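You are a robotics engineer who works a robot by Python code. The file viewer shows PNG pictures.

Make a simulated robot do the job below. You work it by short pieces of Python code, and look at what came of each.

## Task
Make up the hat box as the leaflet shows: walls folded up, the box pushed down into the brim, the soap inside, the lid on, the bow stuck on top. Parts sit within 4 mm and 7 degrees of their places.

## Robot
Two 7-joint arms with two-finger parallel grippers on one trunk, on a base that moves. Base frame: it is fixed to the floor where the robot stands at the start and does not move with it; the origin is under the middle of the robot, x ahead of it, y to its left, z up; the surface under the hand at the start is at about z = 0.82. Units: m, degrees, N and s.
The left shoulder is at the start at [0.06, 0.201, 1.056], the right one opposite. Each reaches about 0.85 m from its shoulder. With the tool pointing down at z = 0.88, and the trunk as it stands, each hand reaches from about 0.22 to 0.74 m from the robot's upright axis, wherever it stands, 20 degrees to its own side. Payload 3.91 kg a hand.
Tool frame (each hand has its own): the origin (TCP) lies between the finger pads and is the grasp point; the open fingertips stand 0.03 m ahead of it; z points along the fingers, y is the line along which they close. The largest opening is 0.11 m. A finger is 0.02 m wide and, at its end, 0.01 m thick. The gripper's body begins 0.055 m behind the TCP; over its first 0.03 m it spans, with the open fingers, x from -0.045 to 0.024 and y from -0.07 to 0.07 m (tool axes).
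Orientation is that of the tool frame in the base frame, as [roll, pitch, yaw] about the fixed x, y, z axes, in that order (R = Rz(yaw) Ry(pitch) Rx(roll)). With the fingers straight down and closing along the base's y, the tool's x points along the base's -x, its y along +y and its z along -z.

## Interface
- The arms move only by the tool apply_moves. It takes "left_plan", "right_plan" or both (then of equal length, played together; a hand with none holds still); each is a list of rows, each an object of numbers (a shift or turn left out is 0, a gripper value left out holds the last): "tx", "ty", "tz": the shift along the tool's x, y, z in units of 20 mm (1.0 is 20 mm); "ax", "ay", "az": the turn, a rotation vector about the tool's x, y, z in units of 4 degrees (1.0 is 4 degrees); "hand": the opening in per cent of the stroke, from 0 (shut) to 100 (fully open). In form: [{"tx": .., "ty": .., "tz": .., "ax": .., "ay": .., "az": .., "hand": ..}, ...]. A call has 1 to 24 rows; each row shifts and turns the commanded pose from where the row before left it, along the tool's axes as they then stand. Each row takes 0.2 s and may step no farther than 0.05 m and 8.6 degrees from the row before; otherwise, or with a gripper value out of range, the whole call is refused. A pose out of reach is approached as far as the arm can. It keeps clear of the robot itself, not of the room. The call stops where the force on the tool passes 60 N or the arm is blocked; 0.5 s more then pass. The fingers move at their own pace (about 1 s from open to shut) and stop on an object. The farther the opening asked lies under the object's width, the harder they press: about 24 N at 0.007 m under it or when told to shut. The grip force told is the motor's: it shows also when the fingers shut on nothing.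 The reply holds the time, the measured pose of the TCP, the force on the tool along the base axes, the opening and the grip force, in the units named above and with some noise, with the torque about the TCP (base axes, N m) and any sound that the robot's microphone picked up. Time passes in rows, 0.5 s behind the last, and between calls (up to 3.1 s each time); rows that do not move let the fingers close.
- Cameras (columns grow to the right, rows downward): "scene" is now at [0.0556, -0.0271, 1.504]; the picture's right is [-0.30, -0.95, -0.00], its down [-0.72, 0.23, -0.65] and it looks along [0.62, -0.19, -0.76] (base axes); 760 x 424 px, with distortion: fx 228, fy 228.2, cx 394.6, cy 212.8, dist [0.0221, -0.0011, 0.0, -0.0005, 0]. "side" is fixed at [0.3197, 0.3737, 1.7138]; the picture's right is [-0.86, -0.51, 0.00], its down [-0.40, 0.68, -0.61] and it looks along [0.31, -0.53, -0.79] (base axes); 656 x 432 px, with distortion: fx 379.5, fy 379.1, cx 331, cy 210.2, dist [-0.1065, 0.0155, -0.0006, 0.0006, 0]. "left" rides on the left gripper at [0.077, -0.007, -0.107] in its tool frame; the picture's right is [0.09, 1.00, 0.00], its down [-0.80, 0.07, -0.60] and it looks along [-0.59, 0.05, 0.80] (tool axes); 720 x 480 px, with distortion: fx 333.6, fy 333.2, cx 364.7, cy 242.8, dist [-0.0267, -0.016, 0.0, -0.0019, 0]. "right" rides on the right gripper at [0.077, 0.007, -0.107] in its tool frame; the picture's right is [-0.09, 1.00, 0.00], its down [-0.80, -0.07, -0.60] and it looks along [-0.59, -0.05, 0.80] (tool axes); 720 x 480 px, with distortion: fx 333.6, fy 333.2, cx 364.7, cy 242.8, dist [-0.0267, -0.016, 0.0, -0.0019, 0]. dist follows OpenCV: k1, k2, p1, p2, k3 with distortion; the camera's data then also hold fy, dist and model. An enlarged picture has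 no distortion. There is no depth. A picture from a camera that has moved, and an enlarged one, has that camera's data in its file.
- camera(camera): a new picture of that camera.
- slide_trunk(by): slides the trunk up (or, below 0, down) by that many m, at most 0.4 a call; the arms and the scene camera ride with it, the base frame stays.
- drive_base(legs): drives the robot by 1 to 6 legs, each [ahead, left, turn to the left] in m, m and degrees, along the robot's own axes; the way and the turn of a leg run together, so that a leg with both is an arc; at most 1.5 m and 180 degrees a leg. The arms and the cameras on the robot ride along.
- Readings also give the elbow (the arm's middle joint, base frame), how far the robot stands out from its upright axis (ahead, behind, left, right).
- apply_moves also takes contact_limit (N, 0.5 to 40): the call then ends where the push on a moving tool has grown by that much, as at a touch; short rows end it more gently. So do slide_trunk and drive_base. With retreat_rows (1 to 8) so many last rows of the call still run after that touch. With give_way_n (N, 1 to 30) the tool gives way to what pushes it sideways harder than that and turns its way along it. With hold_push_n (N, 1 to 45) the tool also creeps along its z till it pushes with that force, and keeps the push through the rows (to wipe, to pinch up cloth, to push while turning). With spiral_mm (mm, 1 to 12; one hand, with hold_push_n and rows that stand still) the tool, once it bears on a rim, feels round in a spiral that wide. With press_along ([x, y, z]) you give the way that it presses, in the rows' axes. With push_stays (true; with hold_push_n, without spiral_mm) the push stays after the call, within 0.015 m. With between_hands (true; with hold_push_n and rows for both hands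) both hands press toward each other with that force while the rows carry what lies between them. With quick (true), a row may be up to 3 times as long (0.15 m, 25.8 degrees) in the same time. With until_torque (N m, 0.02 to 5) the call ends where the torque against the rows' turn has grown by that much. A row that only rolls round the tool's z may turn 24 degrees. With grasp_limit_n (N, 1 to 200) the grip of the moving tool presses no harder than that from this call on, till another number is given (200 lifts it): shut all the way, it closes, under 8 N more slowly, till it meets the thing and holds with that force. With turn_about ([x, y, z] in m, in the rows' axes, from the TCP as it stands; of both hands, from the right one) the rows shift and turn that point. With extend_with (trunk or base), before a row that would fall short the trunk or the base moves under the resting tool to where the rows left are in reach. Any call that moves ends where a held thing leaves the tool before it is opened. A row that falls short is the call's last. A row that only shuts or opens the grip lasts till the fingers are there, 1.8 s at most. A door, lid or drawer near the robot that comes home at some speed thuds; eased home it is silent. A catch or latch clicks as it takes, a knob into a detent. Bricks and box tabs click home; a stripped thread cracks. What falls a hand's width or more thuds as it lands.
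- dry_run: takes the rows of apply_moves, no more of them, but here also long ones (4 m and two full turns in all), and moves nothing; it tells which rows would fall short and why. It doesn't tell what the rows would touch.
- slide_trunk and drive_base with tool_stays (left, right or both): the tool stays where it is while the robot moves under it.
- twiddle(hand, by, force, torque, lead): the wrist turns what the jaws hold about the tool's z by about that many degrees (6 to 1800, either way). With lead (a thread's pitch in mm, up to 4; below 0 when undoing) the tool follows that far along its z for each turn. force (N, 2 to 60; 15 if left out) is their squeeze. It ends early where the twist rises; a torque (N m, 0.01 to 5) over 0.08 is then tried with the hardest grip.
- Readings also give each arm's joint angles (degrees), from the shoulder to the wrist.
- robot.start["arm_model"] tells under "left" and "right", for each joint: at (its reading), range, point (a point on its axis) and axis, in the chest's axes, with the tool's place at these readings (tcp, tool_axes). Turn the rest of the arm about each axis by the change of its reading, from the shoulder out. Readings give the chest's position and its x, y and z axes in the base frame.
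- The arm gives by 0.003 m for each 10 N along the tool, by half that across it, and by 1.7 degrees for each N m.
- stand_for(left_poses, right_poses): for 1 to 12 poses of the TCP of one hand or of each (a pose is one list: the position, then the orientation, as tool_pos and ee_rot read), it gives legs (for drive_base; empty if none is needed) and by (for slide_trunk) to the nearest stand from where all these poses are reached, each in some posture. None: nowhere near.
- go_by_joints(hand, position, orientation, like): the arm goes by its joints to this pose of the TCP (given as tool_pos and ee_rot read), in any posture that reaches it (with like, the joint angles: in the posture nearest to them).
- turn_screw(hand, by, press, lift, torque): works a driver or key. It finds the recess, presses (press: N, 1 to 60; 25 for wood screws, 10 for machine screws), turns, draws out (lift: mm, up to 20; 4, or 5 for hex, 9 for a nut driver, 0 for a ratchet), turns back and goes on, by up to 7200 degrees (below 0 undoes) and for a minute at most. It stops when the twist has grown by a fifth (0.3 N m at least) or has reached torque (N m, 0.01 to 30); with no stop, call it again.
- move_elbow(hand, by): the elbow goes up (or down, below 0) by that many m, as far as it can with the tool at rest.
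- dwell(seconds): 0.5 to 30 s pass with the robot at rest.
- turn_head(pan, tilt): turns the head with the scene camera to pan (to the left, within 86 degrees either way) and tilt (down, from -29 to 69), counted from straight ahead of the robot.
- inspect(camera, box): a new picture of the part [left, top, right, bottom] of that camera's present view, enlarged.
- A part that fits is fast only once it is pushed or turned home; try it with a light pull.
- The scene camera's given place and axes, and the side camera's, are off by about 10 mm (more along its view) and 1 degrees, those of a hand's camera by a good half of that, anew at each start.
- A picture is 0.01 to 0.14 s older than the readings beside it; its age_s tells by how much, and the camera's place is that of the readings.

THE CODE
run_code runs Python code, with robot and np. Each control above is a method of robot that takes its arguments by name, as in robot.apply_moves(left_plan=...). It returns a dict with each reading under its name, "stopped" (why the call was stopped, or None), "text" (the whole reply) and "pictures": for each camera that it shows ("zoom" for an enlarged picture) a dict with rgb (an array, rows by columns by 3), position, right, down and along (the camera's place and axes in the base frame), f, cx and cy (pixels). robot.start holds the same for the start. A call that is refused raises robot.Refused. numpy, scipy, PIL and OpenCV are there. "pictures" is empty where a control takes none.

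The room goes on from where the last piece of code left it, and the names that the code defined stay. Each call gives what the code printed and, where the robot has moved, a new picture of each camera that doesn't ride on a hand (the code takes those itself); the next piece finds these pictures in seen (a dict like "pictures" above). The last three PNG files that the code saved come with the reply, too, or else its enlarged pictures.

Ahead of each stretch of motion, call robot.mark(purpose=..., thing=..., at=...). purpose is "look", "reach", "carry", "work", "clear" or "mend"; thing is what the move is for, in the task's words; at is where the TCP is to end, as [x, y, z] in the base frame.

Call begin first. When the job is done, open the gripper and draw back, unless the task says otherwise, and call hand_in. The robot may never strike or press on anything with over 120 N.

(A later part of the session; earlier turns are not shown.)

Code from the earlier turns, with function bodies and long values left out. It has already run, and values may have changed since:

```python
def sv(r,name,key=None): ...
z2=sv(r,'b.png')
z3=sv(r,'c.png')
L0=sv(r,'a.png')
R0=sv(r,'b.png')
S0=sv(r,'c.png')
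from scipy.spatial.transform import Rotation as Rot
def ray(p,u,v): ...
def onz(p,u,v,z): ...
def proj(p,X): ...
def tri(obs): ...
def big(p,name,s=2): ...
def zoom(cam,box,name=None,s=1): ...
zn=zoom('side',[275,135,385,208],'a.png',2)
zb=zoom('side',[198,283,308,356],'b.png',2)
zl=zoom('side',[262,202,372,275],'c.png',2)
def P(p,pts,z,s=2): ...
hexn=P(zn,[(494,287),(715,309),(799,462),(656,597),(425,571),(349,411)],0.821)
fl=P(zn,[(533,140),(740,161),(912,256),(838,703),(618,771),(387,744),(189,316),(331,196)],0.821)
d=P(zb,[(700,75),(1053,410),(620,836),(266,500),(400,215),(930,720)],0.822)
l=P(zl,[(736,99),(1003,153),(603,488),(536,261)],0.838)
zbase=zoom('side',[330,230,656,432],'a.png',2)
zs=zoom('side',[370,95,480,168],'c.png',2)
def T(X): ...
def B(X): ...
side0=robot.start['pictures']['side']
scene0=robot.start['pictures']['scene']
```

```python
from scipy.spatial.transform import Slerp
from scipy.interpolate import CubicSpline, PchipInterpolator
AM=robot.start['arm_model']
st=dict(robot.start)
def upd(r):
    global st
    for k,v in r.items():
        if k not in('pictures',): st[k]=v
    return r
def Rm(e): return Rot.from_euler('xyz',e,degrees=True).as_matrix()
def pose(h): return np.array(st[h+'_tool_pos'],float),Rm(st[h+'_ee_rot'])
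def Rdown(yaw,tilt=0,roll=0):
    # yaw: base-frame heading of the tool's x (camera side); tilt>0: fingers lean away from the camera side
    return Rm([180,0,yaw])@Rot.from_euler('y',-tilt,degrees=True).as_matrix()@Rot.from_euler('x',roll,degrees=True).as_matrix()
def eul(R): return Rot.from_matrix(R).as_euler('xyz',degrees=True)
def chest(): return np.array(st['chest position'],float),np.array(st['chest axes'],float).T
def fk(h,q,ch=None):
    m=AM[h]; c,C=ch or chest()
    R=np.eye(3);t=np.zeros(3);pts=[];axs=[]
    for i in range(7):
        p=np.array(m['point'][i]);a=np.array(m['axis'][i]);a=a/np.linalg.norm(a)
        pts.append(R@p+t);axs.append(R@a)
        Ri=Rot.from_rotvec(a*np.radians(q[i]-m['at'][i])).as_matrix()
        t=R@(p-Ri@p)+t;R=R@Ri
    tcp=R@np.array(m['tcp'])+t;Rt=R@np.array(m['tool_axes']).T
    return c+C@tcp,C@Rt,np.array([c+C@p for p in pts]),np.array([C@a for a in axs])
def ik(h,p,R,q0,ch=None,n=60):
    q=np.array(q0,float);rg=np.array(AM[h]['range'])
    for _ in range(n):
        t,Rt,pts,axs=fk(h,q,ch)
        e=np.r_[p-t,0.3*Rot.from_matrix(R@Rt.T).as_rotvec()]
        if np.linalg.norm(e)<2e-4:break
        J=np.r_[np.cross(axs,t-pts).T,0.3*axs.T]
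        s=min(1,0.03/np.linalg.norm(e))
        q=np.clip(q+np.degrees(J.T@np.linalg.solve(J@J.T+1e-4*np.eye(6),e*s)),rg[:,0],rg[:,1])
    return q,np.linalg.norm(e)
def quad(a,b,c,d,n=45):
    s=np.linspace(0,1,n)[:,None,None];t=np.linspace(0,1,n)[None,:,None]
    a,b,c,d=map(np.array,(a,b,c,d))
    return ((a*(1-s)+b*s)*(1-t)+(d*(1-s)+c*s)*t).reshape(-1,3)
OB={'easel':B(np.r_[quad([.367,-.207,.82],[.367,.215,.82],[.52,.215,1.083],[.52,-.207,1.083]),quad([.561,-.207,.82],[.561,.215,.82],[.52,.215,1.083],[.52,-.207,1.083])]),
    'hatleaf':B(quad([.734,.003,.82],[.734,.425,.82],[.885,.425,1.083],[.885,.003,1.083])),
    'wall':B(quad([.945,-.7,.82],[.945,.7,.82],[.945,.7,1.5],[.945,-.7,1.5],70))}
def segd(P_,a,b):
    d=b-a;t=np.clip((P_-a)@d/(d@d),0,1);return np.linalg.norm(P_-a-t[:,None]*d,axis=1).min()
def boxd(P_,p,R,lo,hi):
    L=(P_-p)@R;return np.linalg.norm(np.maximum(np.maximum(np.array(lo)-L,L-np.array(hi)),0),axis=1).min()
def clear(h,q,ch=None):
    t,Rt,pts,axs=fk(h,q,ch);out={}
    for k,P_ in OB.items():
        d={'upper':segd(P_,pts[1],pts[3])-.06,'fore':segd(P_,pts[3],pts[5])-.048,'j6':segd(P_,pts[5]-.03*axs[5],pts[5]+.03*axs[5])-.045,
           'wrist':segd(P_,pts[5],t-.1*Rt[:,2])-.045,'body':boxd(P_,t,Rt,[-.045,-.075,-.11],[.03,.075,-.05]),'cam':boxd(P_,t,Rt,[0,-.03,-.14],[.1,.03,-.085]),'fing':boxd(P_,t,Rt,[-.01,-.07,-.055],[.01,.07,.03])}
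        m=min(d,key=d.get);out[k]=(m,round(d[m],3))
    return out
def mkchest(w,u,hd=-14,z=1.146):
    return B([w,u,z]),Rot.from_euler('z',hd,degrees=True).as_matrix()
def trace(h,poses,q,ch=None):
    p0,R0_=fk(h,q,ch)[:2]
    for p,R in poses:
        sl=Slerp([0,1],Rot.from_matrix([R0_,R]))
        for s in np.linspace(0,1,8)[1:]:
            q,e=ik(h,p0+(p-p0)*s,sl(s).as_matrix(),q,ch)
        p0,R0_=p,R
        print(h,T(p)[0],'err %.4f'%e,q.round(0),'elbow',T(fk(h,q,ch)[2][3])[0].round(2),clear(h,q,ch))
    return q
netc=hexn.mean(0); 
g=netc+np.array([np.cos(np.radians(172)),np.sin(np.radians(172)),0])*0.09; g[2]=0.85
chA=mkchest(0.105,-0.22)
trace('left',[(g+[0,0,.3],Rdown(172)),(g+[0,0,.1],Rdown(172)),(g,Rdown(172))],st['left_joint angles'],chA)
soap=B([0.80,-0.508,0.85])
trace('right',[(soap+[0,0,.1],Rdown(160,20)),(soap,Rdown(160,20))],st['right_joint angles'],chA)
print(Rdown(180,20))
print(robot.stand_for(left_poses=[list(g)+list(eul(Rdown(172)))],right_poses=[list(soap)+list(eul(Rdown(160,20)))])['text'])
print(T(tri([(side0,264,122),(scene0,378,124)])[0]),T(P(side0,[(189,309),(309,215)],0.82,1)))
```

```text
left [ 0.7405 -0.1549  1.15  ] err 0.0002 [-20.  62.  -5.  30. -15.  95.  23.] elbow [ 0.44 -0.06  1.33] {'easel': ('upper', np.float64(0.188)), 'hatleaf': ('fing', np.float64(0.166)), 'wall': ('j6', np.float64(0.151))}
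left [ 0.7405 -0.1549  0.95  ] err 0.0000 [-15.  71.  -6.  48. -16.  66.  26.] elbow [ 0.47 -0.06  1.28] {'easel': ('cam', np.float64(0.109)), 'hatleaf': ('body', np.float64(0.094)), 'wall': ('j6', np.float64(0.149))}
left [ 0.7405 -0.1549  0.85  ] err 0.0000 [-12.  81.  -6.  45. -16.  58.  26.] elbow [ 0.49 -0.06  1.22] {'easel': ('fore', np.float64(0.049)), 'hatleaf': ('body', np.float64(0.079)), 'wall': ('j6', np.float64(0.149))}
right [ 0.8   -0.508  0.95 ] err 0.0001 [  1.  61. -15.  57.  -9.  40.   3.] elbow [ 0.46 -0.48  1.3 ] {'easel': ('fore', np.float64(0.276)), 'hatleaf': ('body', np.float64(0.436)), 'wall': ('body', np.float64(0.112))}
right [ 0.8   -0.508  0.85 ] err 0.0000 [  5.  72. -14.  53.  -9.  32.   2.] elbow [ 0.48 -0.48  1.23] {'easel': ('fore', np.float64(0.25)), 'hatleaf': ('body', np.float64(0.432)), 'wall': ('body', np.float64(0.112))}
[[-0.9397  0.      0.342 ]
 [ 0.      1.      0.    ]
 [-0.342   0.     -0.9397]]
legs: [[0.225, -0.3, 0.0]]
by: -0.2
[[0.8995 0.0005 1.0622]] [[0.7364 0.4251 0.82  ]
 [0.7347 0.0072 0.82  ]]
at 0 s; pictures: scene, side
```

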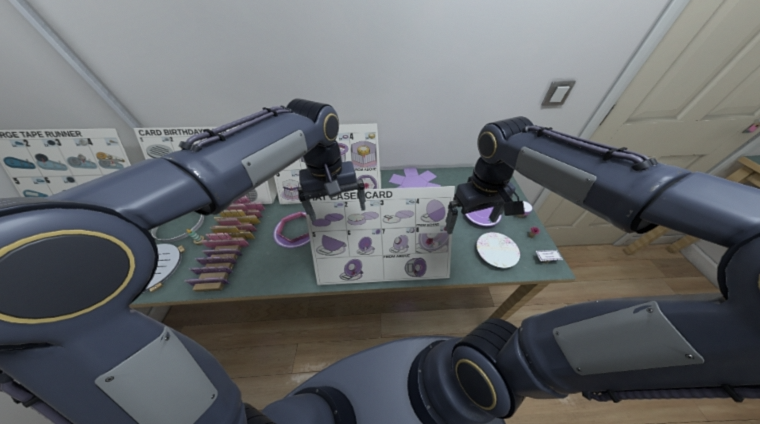

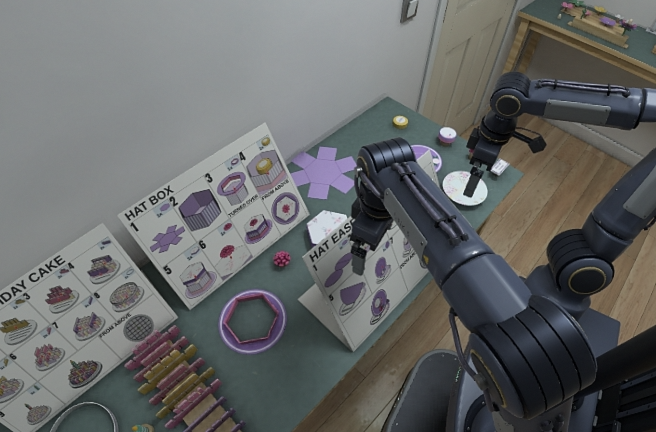

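```python
def brief(r):
    for h in('left','right'):
        print(h,'T',T(np.array(r[h+'_tool_pos']))[0],'B',r[h+'_tool_pos'],r[h+'_ee_rot'],'F',r[h+'_wrist_force'],'M',r[h+'_wrist_torque'],'op',r[h+'_opening'],'gf',r[h+'_grasp_force'])
    print('t',r['t'],'stopped',r['stopped'],'base',r['robot x, y, heading'],'chest',r['chest position'])
def leg_to(w,u,hd):
    x,y,h=st['robot x, y, heading'];tg=B([w,u,0])[:2]
    c,s=np.cos(np.radians(h)),np.sin(np.radians(h));d=tg-[x,y];d=np.array([c*d[0]+s*d[1],-s*d[0]+c*d[1]])
    th=np.radians(hd-h)
    if abs(th)>1e-4:
        V=np.array([[np.sin(th),-(1-np.cos(th))],[1-np.cos(th),np.sin(th)]])/th;d=np.linalg.solve(V,d)
    return [float(d[0]),float(d[1]),float(hd-h)]
robot.mark(purpose='reach',thing='box walls (flat card)',at=[float(x) for x in g])
r=upd(robot.slide_trunk(by=0.085));brief(r)
lg=leg_to(0.10,-0.22,-14);print(lg)
r=upd(robot.drive_base(legs=[lg]));print(r['text'])
print(T(np.r_[r['robot x, y, heading'][:2],0]))
```

```text
left T [0.432  0.1109 1.2005] B [0.446, 0.0031, 1.2005] [179.9, -0.1, -179.9] F [-0.6, 0.9, 0.5] M [-0.01, 0.01, -0.04] op 0.1098 gf 0.0
right T [ 0.3899 -0.214   1.181 ] B [0.3265, -0.302, 1.181] [180.0, -0.2, -179.9] F [-0.2, -0.5, 0.1] M [0.0, 0.0, 0.01] op 0.1101 gf 0.1
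t 1.6 stopped None base [-0.0008, 0.0043, -0.0] chest [0.0025, -0.0012, 1.1411]
[0.07394525173728543, -0.23530246802008525, -14.0]
t: 3.7
left_tool_pos: [0.4772, -0.3478, 1.2032]
left_ee_rot: [179.8, 0.0, 165.9]
left_wrist_force: [-0.1, 0.0, -0.6]
left_wrist_torque: [0.01, 0.03, 0.01]
left_opening: 0.1098
left_grasp_force: 0.0
left_joint angles: [-37.0, 32.1, -1.9, 77.3, -15.4, 82.8, 38.8]
left_elbow: [0.2884, -0.1007, 1.4476]
right_tool_pos: [0.2861, -0.6164, 1.1836]
right_ee_rot: [179.9, -0.1, 165.9]
right_wrist_force: [0.8, -1.1, 0.1]
right_wrist_torque: [0.03, 0.03, 0.02]
right_opening: 0.1101
right_grasp_force: 0.0
right_joint angles: [-15.4, -6.8, -15.9, 109.3, -22.3, 78.1, 4.5]
right_elbow: [-0.0154, -0.5622, 1.4552]
trunk travel left (down, up): [-0.585, 0.005]
robot x, y, heading: [0.0469, -0.242, -14.1]
stands out: [0.499, 0.287, 0.297, 0.392]
chest position: [0.0439, -0.2435, 1.1402]
chest axes: [[0.9698, -0.2438, -0.0015], [0.2438, 0.9698, 0.0011], [0.0011, -0.0014, 1.0]]
head pan, tilt: [-17.3, 49.2]
[[ 0.1041 -0.2235  0.    ]]
at 4 s; pictures: scene, side
```

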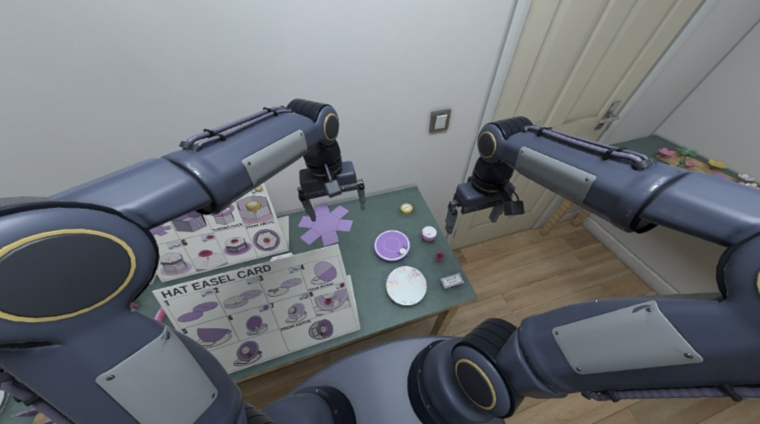

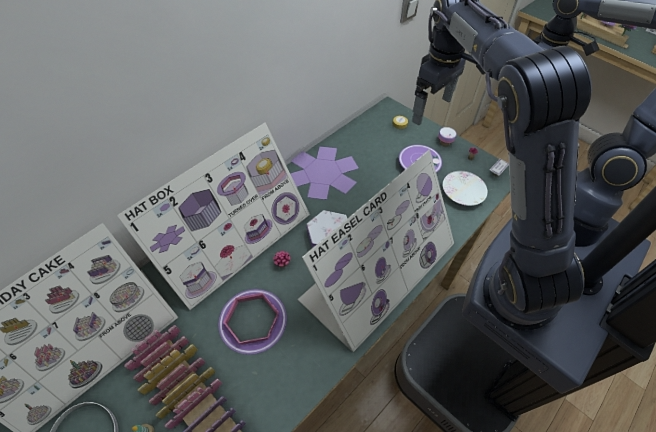

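```python
sn=zoom('scene',[265,190,391,260],'a.png',2)
ss=zoom('scene',[345,180,471,250],'b.png',2)
zbase2=zoom('side',[380,200,656,400],'c.png',1)
```

```text
at 4 s; pictures: a.png, b.png, c.png
```

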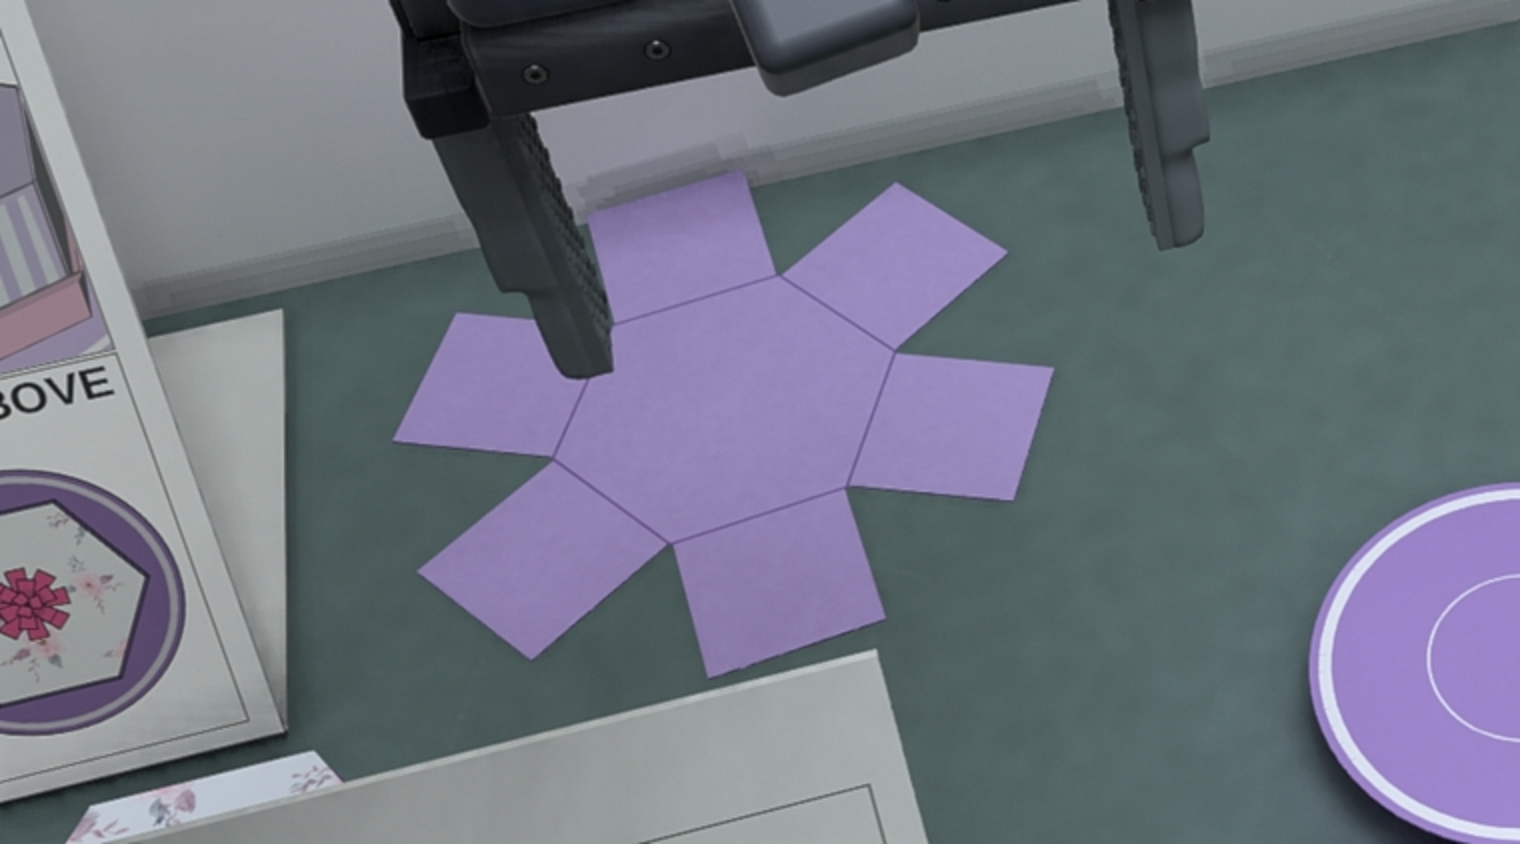

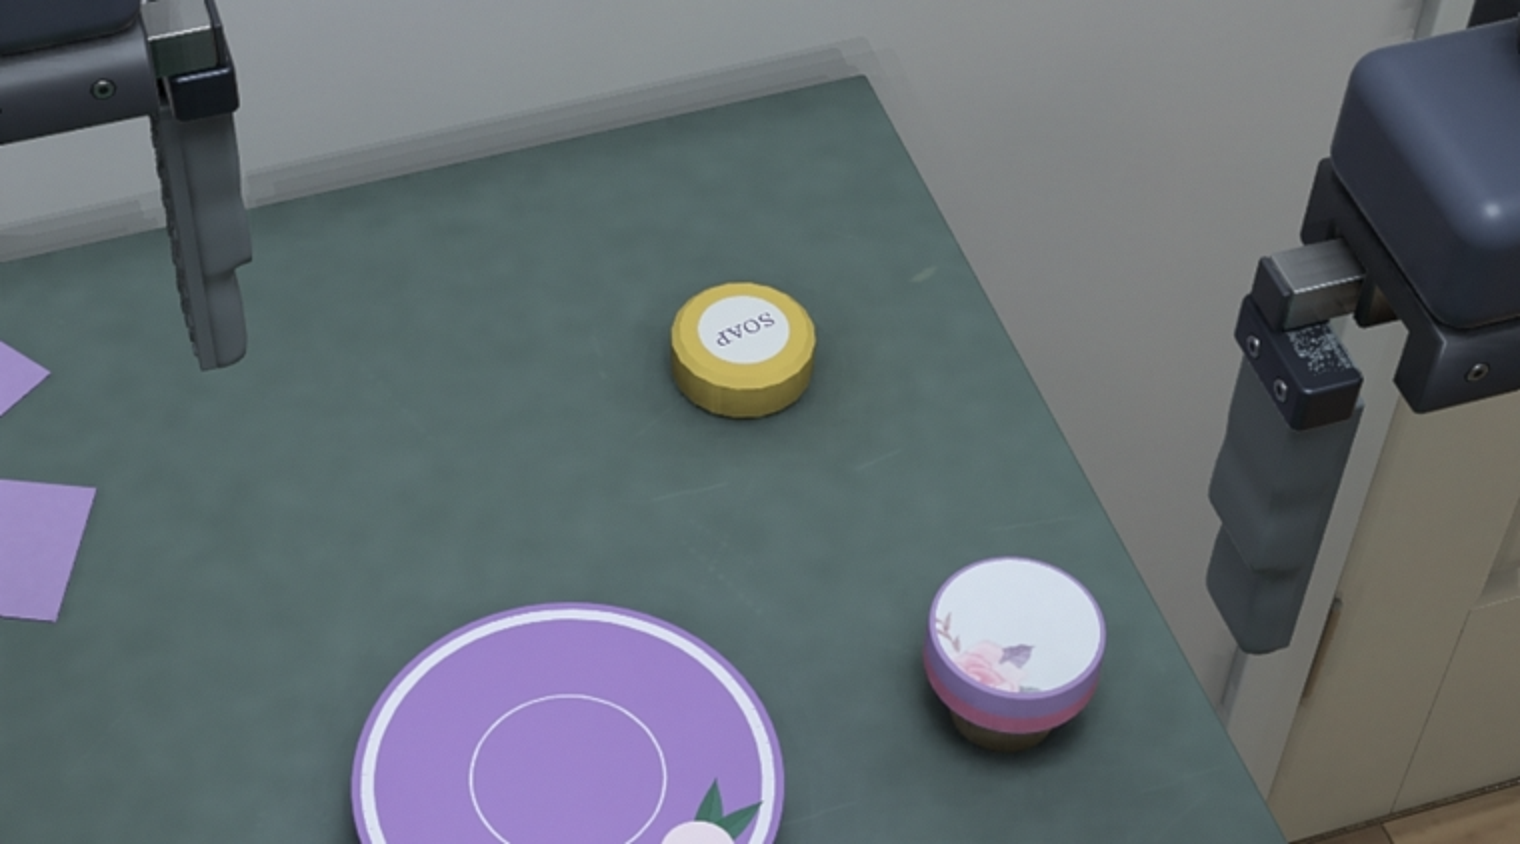

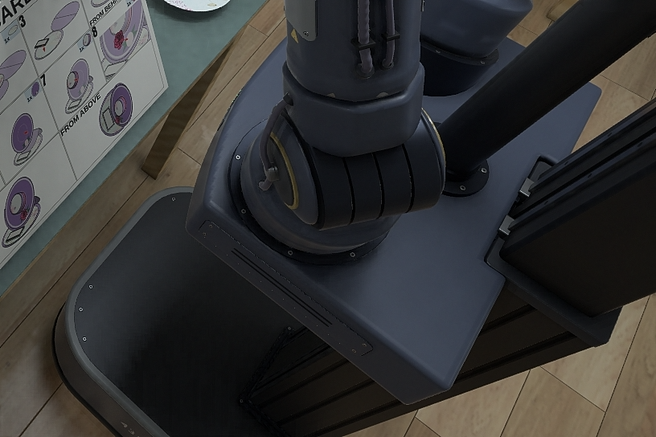

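```python
hs=P(sn,[(779,274),(896,351),(847,487),(672,544),(553,458)],0.821)
print(T(hs)); cs=(hs[0]+hs[3]+hs[1]+hs[4])/4; print('centre',cs,T(cs),'side',T(netc))
nf=P(sn,[(708,678),(886,618),(674,545),(845,488)],0.821);print(nf,np.linalg.norm(nf[0]-nf[1]))
dd=(nf[0]+nf[1]-nf[2]-nf[3]);print(np.degrees(np.arctan2(dd[1],dd[0])))
for a,b in [((779,274),(494,287)),((896,351),(715,309)),((847,487),(799,462)),((672,544),(656,597)),((553,458),(425,571))]:
    print(tri([(sn,a[0]/2,a[1]/2),(zn,b[0]/2,b[1]/2)]))
print('soap',T(P(ss,[(743,329)],0.842)),T(P(zs,[(360,311)],0.842)),tri([(ss,743/2,329/2),(zs,180,155.5)]))
print(np.linalg.norm(np.diff(P(ss,[(671,338),(816,338)],0.84),axis=0)))
print('easel corner',T(tri([(sn,876/2,651/2),(zs,695/2,657/2)])[0]))

def prof(n):
    # smooth start and stop, even speed between
    k=min(3,max(1,n//3));v=np.ones(n)
    for i in range(k-1 if n>2 else 0): v[i]=v[n-1-i]=(i+1)/k
    return np.r_[0,np.cumsum(v)]/v.sum()
def path(h,wps,v=0.035,w=7.0,n=None,start=None):
    p0,R0_=start or pose(h)
    ps=np.array([p0]+[np.array(x[0],float) for x in wps]);Rs=Rot.from_matrix([R0_]+[x[1] for x in wps])
    seg=np.maximum(np.linalg.norm(np.diff(ps,axis=0),axis=1)/v,np.degrees((Rs[:-1].inv()*Rs[1:]).magnitude())/w)+1e-6
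    s=np.r_[0,np.cumsum(seg)];tot=s[-1];s/=tot
    if n is None: n=int(np.ceil(tot))+(2 if tot>2.5 else (1 if tot>1 else 0))
    f=PchipInterpolator(s,ps) if len(ps)>2 else (lambda x: ps[0]+np.outer(x,ps[1]-ps[0]))
    x=np.clip(prof(n),0,1)
    return f(x),Slerp(s,Rs)(x).as_matrix()
def rows_of(ps,Rs,hand=None):
    rows=[]
    for i in range(1,len(ps)):
        t=Rs[i-1].T@(ps[i]-ps[i-1])/0.02;a=np.degrees(Rot.from_matrix(Rs[i-1].T@Rs[i]).as_rotvec())/4
        rows.append(dict(zip(('tx','ty','tz','ax','ay','az'),[float(x) for x in np.r_[t,a]])))
    if hand is not None: rows[0]['hand']=float(np.clip(hand/0.11*100,0,100))
    return rows
def check(h,ps,Rs):
    q=st[h+'_joint angles'];worst={};me=0
    for p,R in zip(ps,Rs):
        q,e=ik(h,p,R,q);me=max(me,e)
        for k,(m,d) in clear(h,q).items():
            if k not in worst or d<worst[k][1]: worst[k]=(m,float(d))
    print(h,'rows',len(ps)-1,'maxerr %.4f'%me,'q',q.round(0),worst)
def run(left=None,right=None,**kw):
    if left and right:
        n=max(len(left),len(right));left=left+[{}]*(n-len(left));right=right+[{}]*(n-len(right))
    a={}
    if left:a['left_plan']=left
    if right:a['right_plan']=right
    r=upd(robot.apply_moves(**a,**kw));brief(r)
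    extra=[l for l in r['text'].split('\n') if l.split(':')[0] not in r]
    if extra:print(extra)
    for h in('left','right'):
        if h+'_plan' in a: print(h,r[h+'_joint angles'],{k:(m,float(d)) for k,(m,d) in clear(h,r[h+'_joint angles']).items()})
    return r
def mark(p,t,at): robot.mark(purpose=p,thing=t,at=[round(float(x),4) for x in at])
def cam(c,name=None,s=1):
    p=robot.camera(camera=c)['pictures'][c]
    if name: big(p,name,s)
    return p
g=(cs+netc)/2+np.array([np.cos(np.radians(172)),np.sin(np.radians(172)),0])*0.093; g[2]=0.85
pl=path('left',[(B([0.69,-0.15,1.13]),Rdown(170)),(g+[0,0,.06],Rdown(172))],v=0.04)
check('left',*pl);print(robot.dry_run(left_plan=rows_of(*pl))['text'])
```

```text
[[ 0.873  -0.1756  0.821 ]
 [ 0.8235 -0.2112  0.821 ]
 [ 0.768  -0.186   0.821 ]
 [ 0.7617 -0.1259  0.821 ]
 [ 0.8112 -0.09    0.821 ]]
centre [ 0.7566 -0.3439  0.821 ] [[ 0.8173 -0.1507  0.821 ]] side [[ 0.83   -0.1455  0.821 ]]
[[ 0.6511 -0.2983  0.821 ]
 [ 0.6426 -0.357   0.821 ]
 [ 0.7079 -0.3069  0.821 ]
 [ 0.7001 -0.3655  0.821 ]] 0.05932114049606303
171.4580489422547
(array([ 0.8201, -0.3849,  0.8101]), [np.float64(0.004488736531216886), np.float64(0.004488736531216953)])
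(array([ 0.7612, -0.4077,  0.8116]), [np.float64(0.00451080212697189), np.float64(0.004510802126971763)])
(array([ 0.7124, -0.3691,  0.8115]), [np.float64(0.004220948886540496), np.float64(0.004220948886540678)])
(array([ 0.7219, -0.3084,  0.8102]), [np.float64(0.004061806502668994), np.float64(0.004061806502668516)])
(array([ 0.78  , -0.2851,  0.8099]), [np.float64(0.004171091538480702), np.float64(0.0041710915384805085)])
soap [[ 0.7842 -0.5033  0.842 ]] [[ 0.7975 -0.5062  0.842 ]] (array([ 0.6485, -0.6844,  0.8368]), [np.float64(0.00509764061051251), np.float64(0.005097640610512479)])
0.053033224569220196
easel corner [[ 0.5189 -0.2083  1.0782]]
left rows 12 maxerr 0.0001 q [-14.  73.  -6.  51. -16.  62.  26.] {'easel': ('fore', 0.085), 'hatleaf': ('body', 0.091), 'wall': ('j6', 0.158)}
every row is in reach
at 4 s; pictures: scene, side
```

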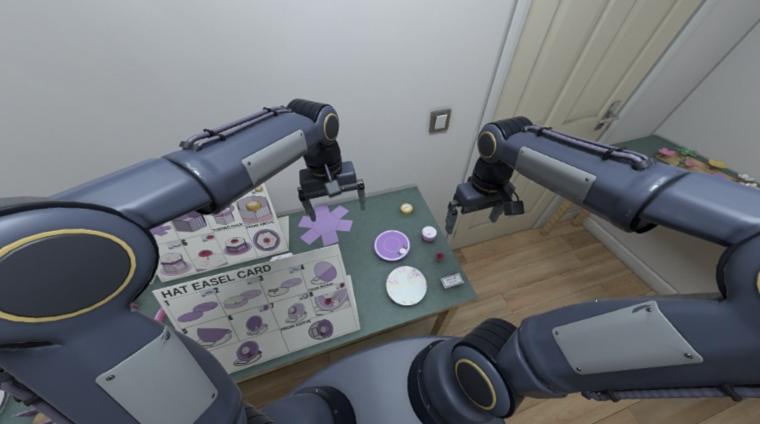

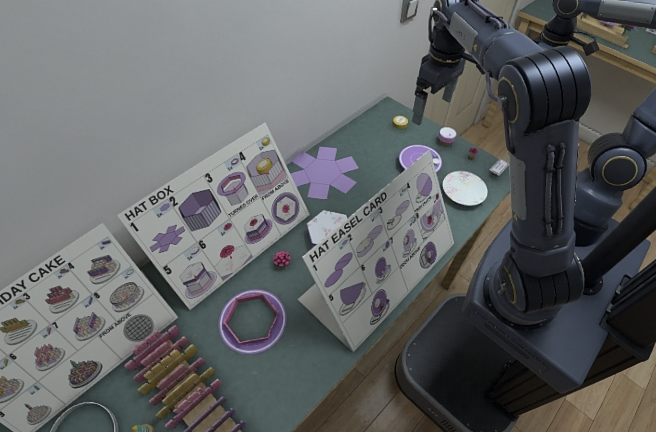

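```python
mark('reach','box wall (near flap)',g)
r=run(left=rows_of(*pl,hand=0.078))
L1=cam('left','a.png',2)
zz=zoom('side',[270,120,390,220],'b.png',1)
```

```text
left T [ 0.7295 -0.1556  0.9078] B [0.6702, -0.3275, 0.9078] [-179.8, 0.0, 172.1] F [-0.3, 0.4, 0.9] M [-0.02, -0.01, -0.01] op 0.0781 gf 0.0
right T [ 0.4265 -0.5277  1.1824] B [0.2862, -0.6152, 1.1824] [179.9, -0.1, 165.9] F [0.0, -0.1, 0.0] M [0.02, 0.03, -0.02] op 0.1101 gf 0.0
t 7.0 stopped None base [0.0469, -0.2418, -14.1] chest [0.0463, -0.2422, 1.1404]
left [-14.2, 71.9, -6.6, 52.6, -15.1, 60.5, 26.1] {'easel': ('fore', 0.086), 'hatleaf': ('body', 0.088), 'wall': ('j6', 0.16)}
at 7 s; pictures: scene, side, a.png, b.png
```

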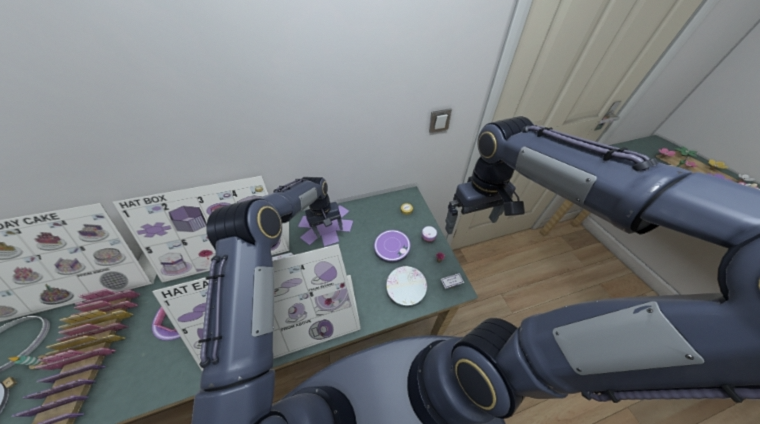

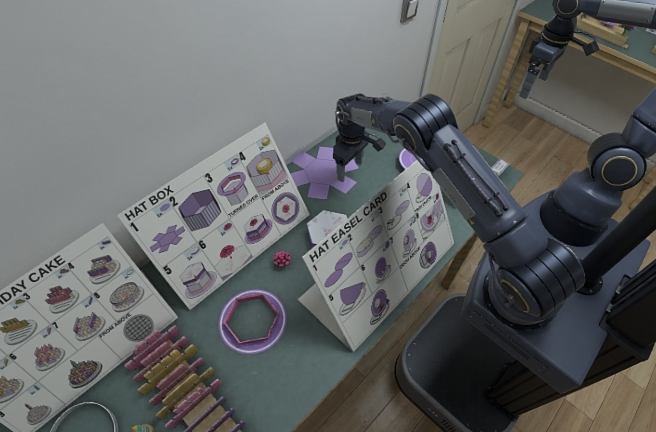

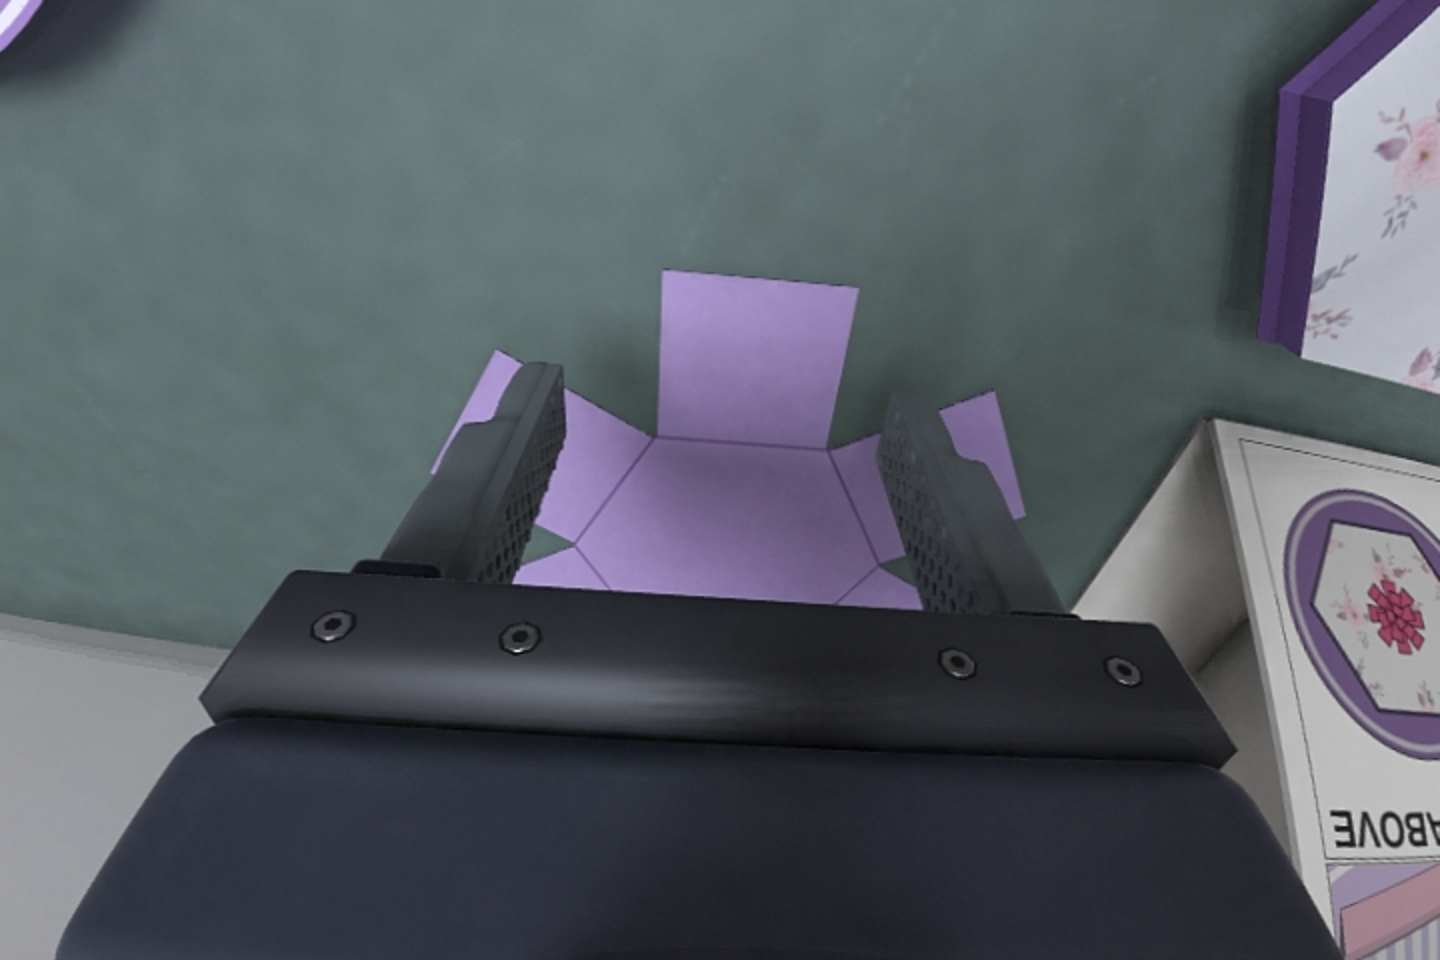

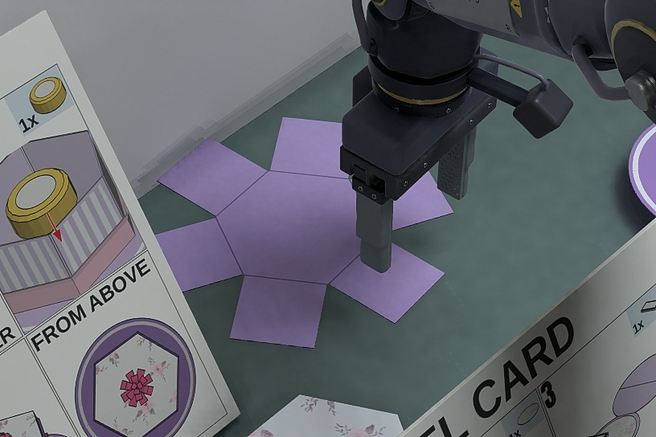

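```python
p,R=pose('left')
print(proj(L1,[p+R@np.array([sx*.01,sy*.039,.03]) for sy in(-1,1) for sx in(1,-1)])*2)
f=P(L1,[(663,270),(858,289),(657,436),(827,449),(575,545),(879,565),(497,349),(994,391)],0.821)
print(f,'\n',(f-p)@R, np.linalg.norm(f[0]-f[1]),np.linalg.norm(f[2]-f[3]),np.linalg.norm(f[0]-f[2]),np.linalg.norm(f[4]-f[5]))
dd=f[0]+f[1]-f[2]-f[3];print(np.degrees(np.arctan2(dd[1],dd[0])),(f[4]+f[5])/2)
za=zoom('left',[230,150,470,310],'a.png',2)
zb2=zoom('left',[560,0,720,220],'b.png',2)
```

```text
[[561.7307 348.8419]
 [566.7618 425.1371]
 [904.2404 376.2258]
 [884.8899 448.5777]]
[[ 0.657  -0.3472  0.821 ]
 [ 0.6654 -0.2897  0.821 ]
 [ 0.7142 -0.3556  0.821 ]
 [ 0.7224 -0.297   0.821 ]
 [ 0.7624 -0.3933  0.821 ]
 [ 0.7788 -0.2743  0.821 ]
 [ 0.6793 -0.4025  0.821 ]
 [ 0.702  -0.2426  0.821 ]] 
 [[ 0.0104 -0.0211  0.0869]
 [ 0.0099  0.0371  0.0867]
 [-0.0474 -0.0215  0.0869]
 [-0.0475  0.0377  0.0867]
 [-0.1004 -0.0522  0.087 ]
 [-0.1003  0.0679  0.0866]
 [-0.0193 -0.0727  0.0871]
 [-0.0199  0.0888  0.0865]] 0.05817352846601201 0.05918840874630621 0.05780918218977381 0.12016108806571069
172.14994204197058 [ 0.7706 -0.3338  0.821 ]
at 7 s; pictures: a.png, b.png
```

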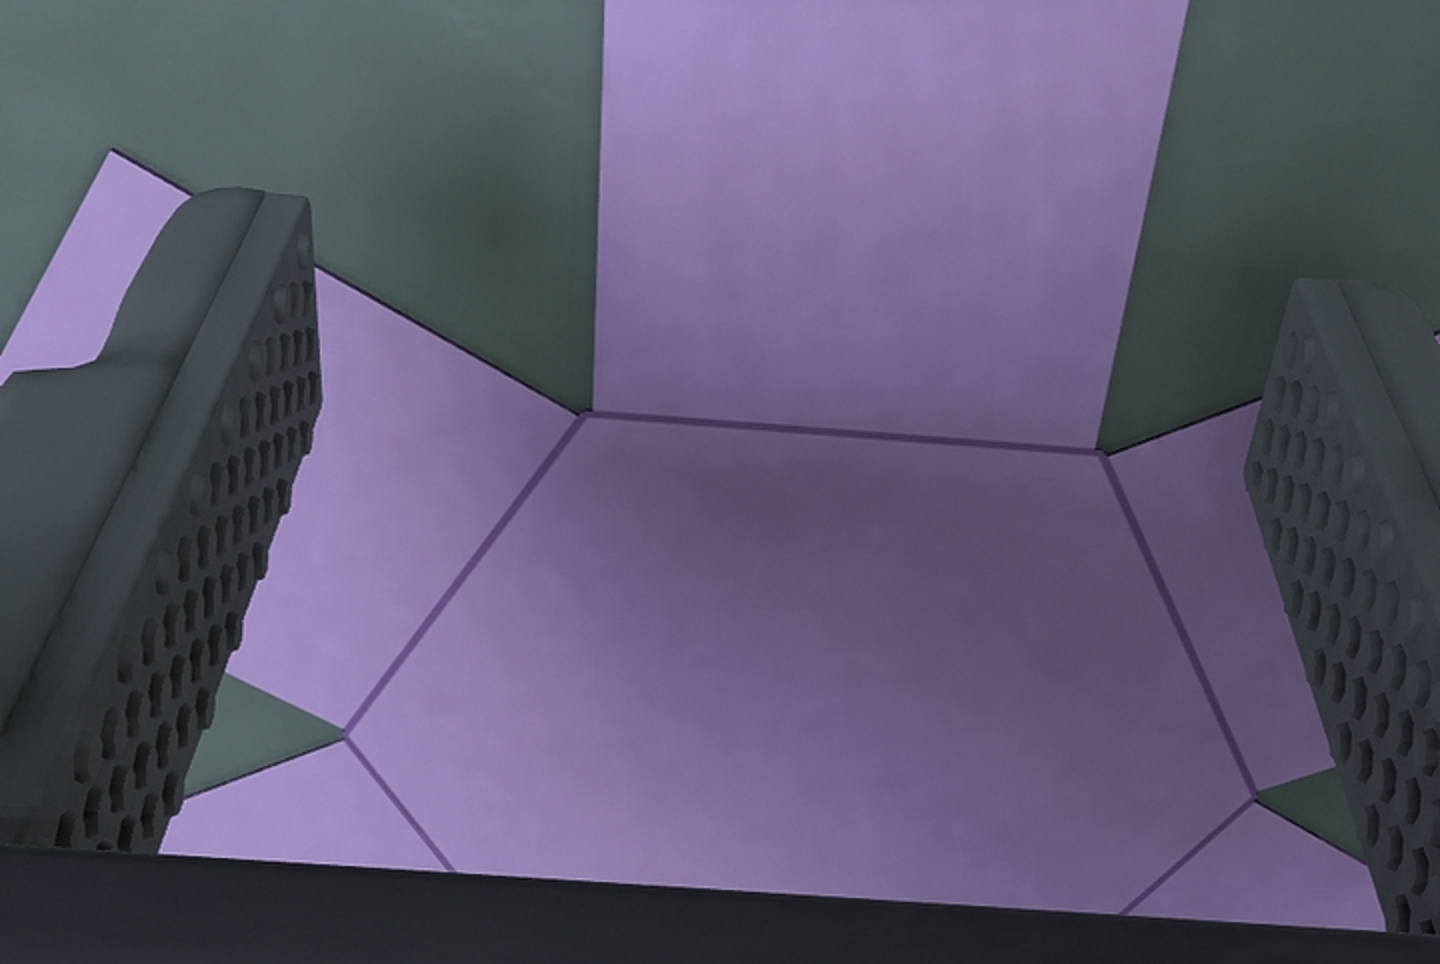

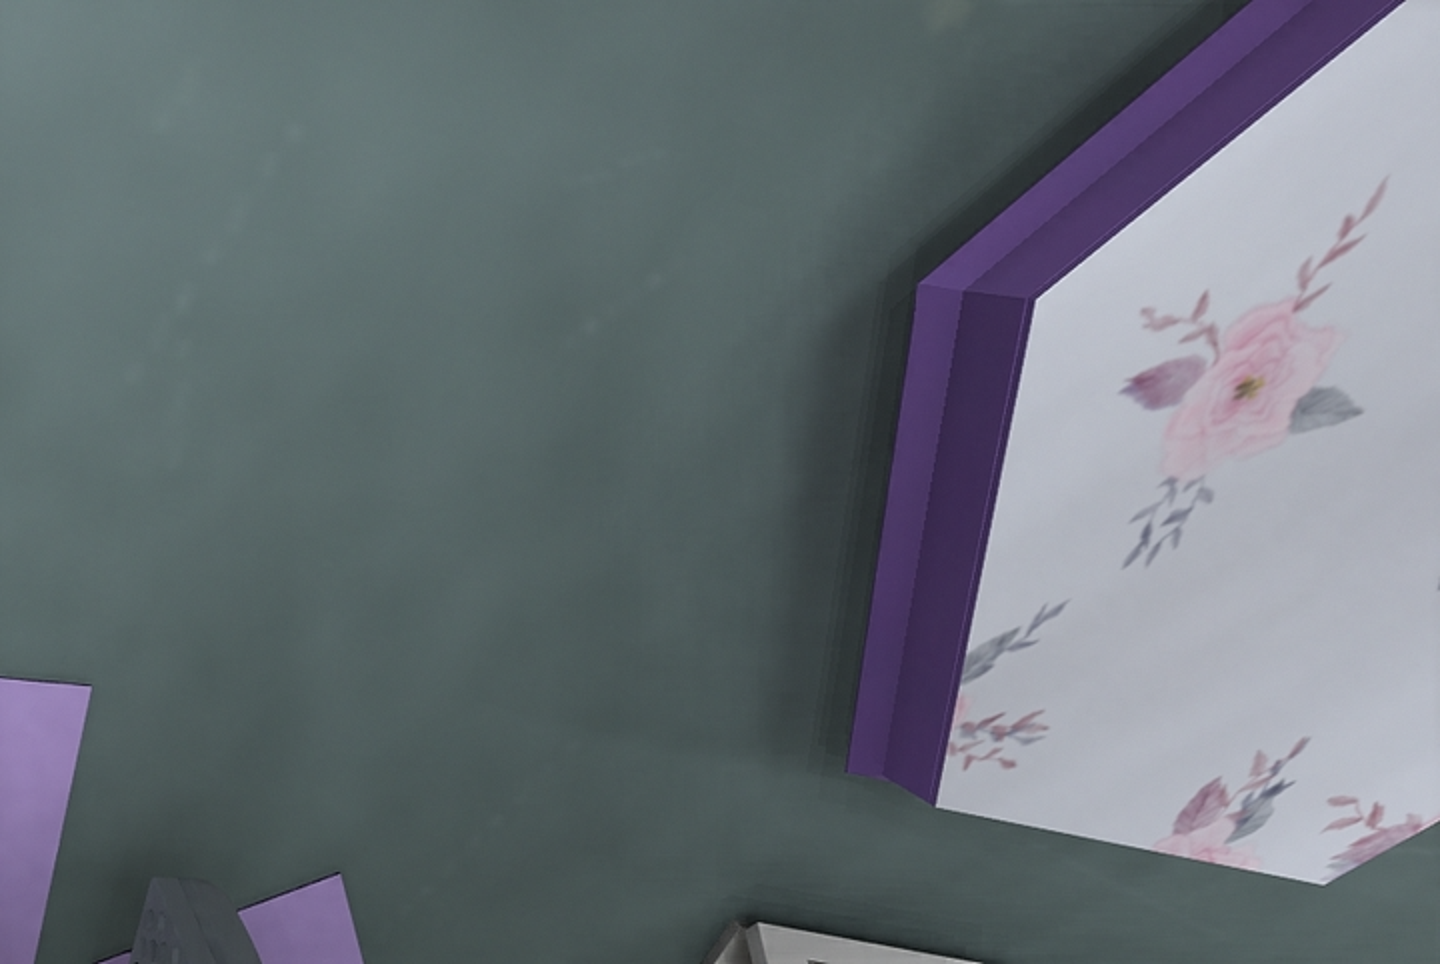

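```python
p,R=pose('left')
g=p+R@np.array([-0.007,0.009,0]);g[2]=0.862
mark('reach','box wall (near flap)',[g[0],g[1],0.85])
pl=path('left',[(g,Rdown(172.2))],v=0.025);check('left',*pl)
r=run(left=rows_of(*pl))
r=run(left=[{'tz':0.15}]*8,contact_limit=2.5)
L2=cam('left','a.png',2)
za=zoom('left',[230,100,490,273],'b.png',2)
zz=zoom('side',[305,150,375,200],'c.png',2)
```

```text
left rows 3 maxerr 0.0000 q [-12.  77.  -7.  49. -15.  58.  25.] {'easel': ('fore', 0.058), 'hatleaf': ('body', 0.071), 'wall': ('j6', 0.155)}
left T [ 0.7332 -0.1474  0.8628] B [0.6758, -0.3204, 0.8628] [-179.8, 0.0, 172.0] F [0.3, 0.2, -0.1] M [-0.01, -0.01, -0.03] op 0.0781 gf 0.1
right T [ 0.4264 -0.5277  1.1824] B [0.2861, -0.6152, 1.1824] [179.9, -0.1, 165.9] F [0.3, 0.0, -0.6] M [0.01, 0.03, -0.02] op 0.1101 gf 0.0
t 8.2 stopped None base [0.0469, -0.2418, -14.1] chest [0.0463, -0.2422, 1.1405]
left [-11.8, 76.9, -6.8, 50.0, -15.3, 57.5, 24.9] {'easel': ('fore', 0.059), 'hatleaf': ('body', 0.071), 'wall': ('j6', 0.156)}
left T [ 0.7361 -0.1479  0.8515] B [0.6784, -0.3216, 0.8515] [-179.8, 0.0, 172.1] F [-0.4, 0.1, 0.4] M [-0.02, 0.0, 0.01] op 0.0781 gf 0.1
right T [ 0.4265 -0.5277  1.1824] B [0.2862, -0.6152, 1.1824] [179.9, -0.1, 165.9] F [-0.1, 0.7, 0.5] M [-0.01, 0.0, 0.01] op 0.1101 gf 0.1
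t 9.9 stopped stopped in row 6 (left hand): the force on the tool changed by as much as was asked; the commanded pose now lies on the row's line, as far along as the tool got base [0.0469, -0.2418, -14.1] chest [0.0463, -0.2422, 1.1404]
left [-11.5, 78.5, -6.9, 49.0, -15.3, 56.8, 24.9] {'easel': ('fore', 0.052), 'hatleaf': ('body', 0.071), 'wall': ('j6', 0.156)}
at 10 s; pictures: scene, side, a.png, b.png, c.png
```

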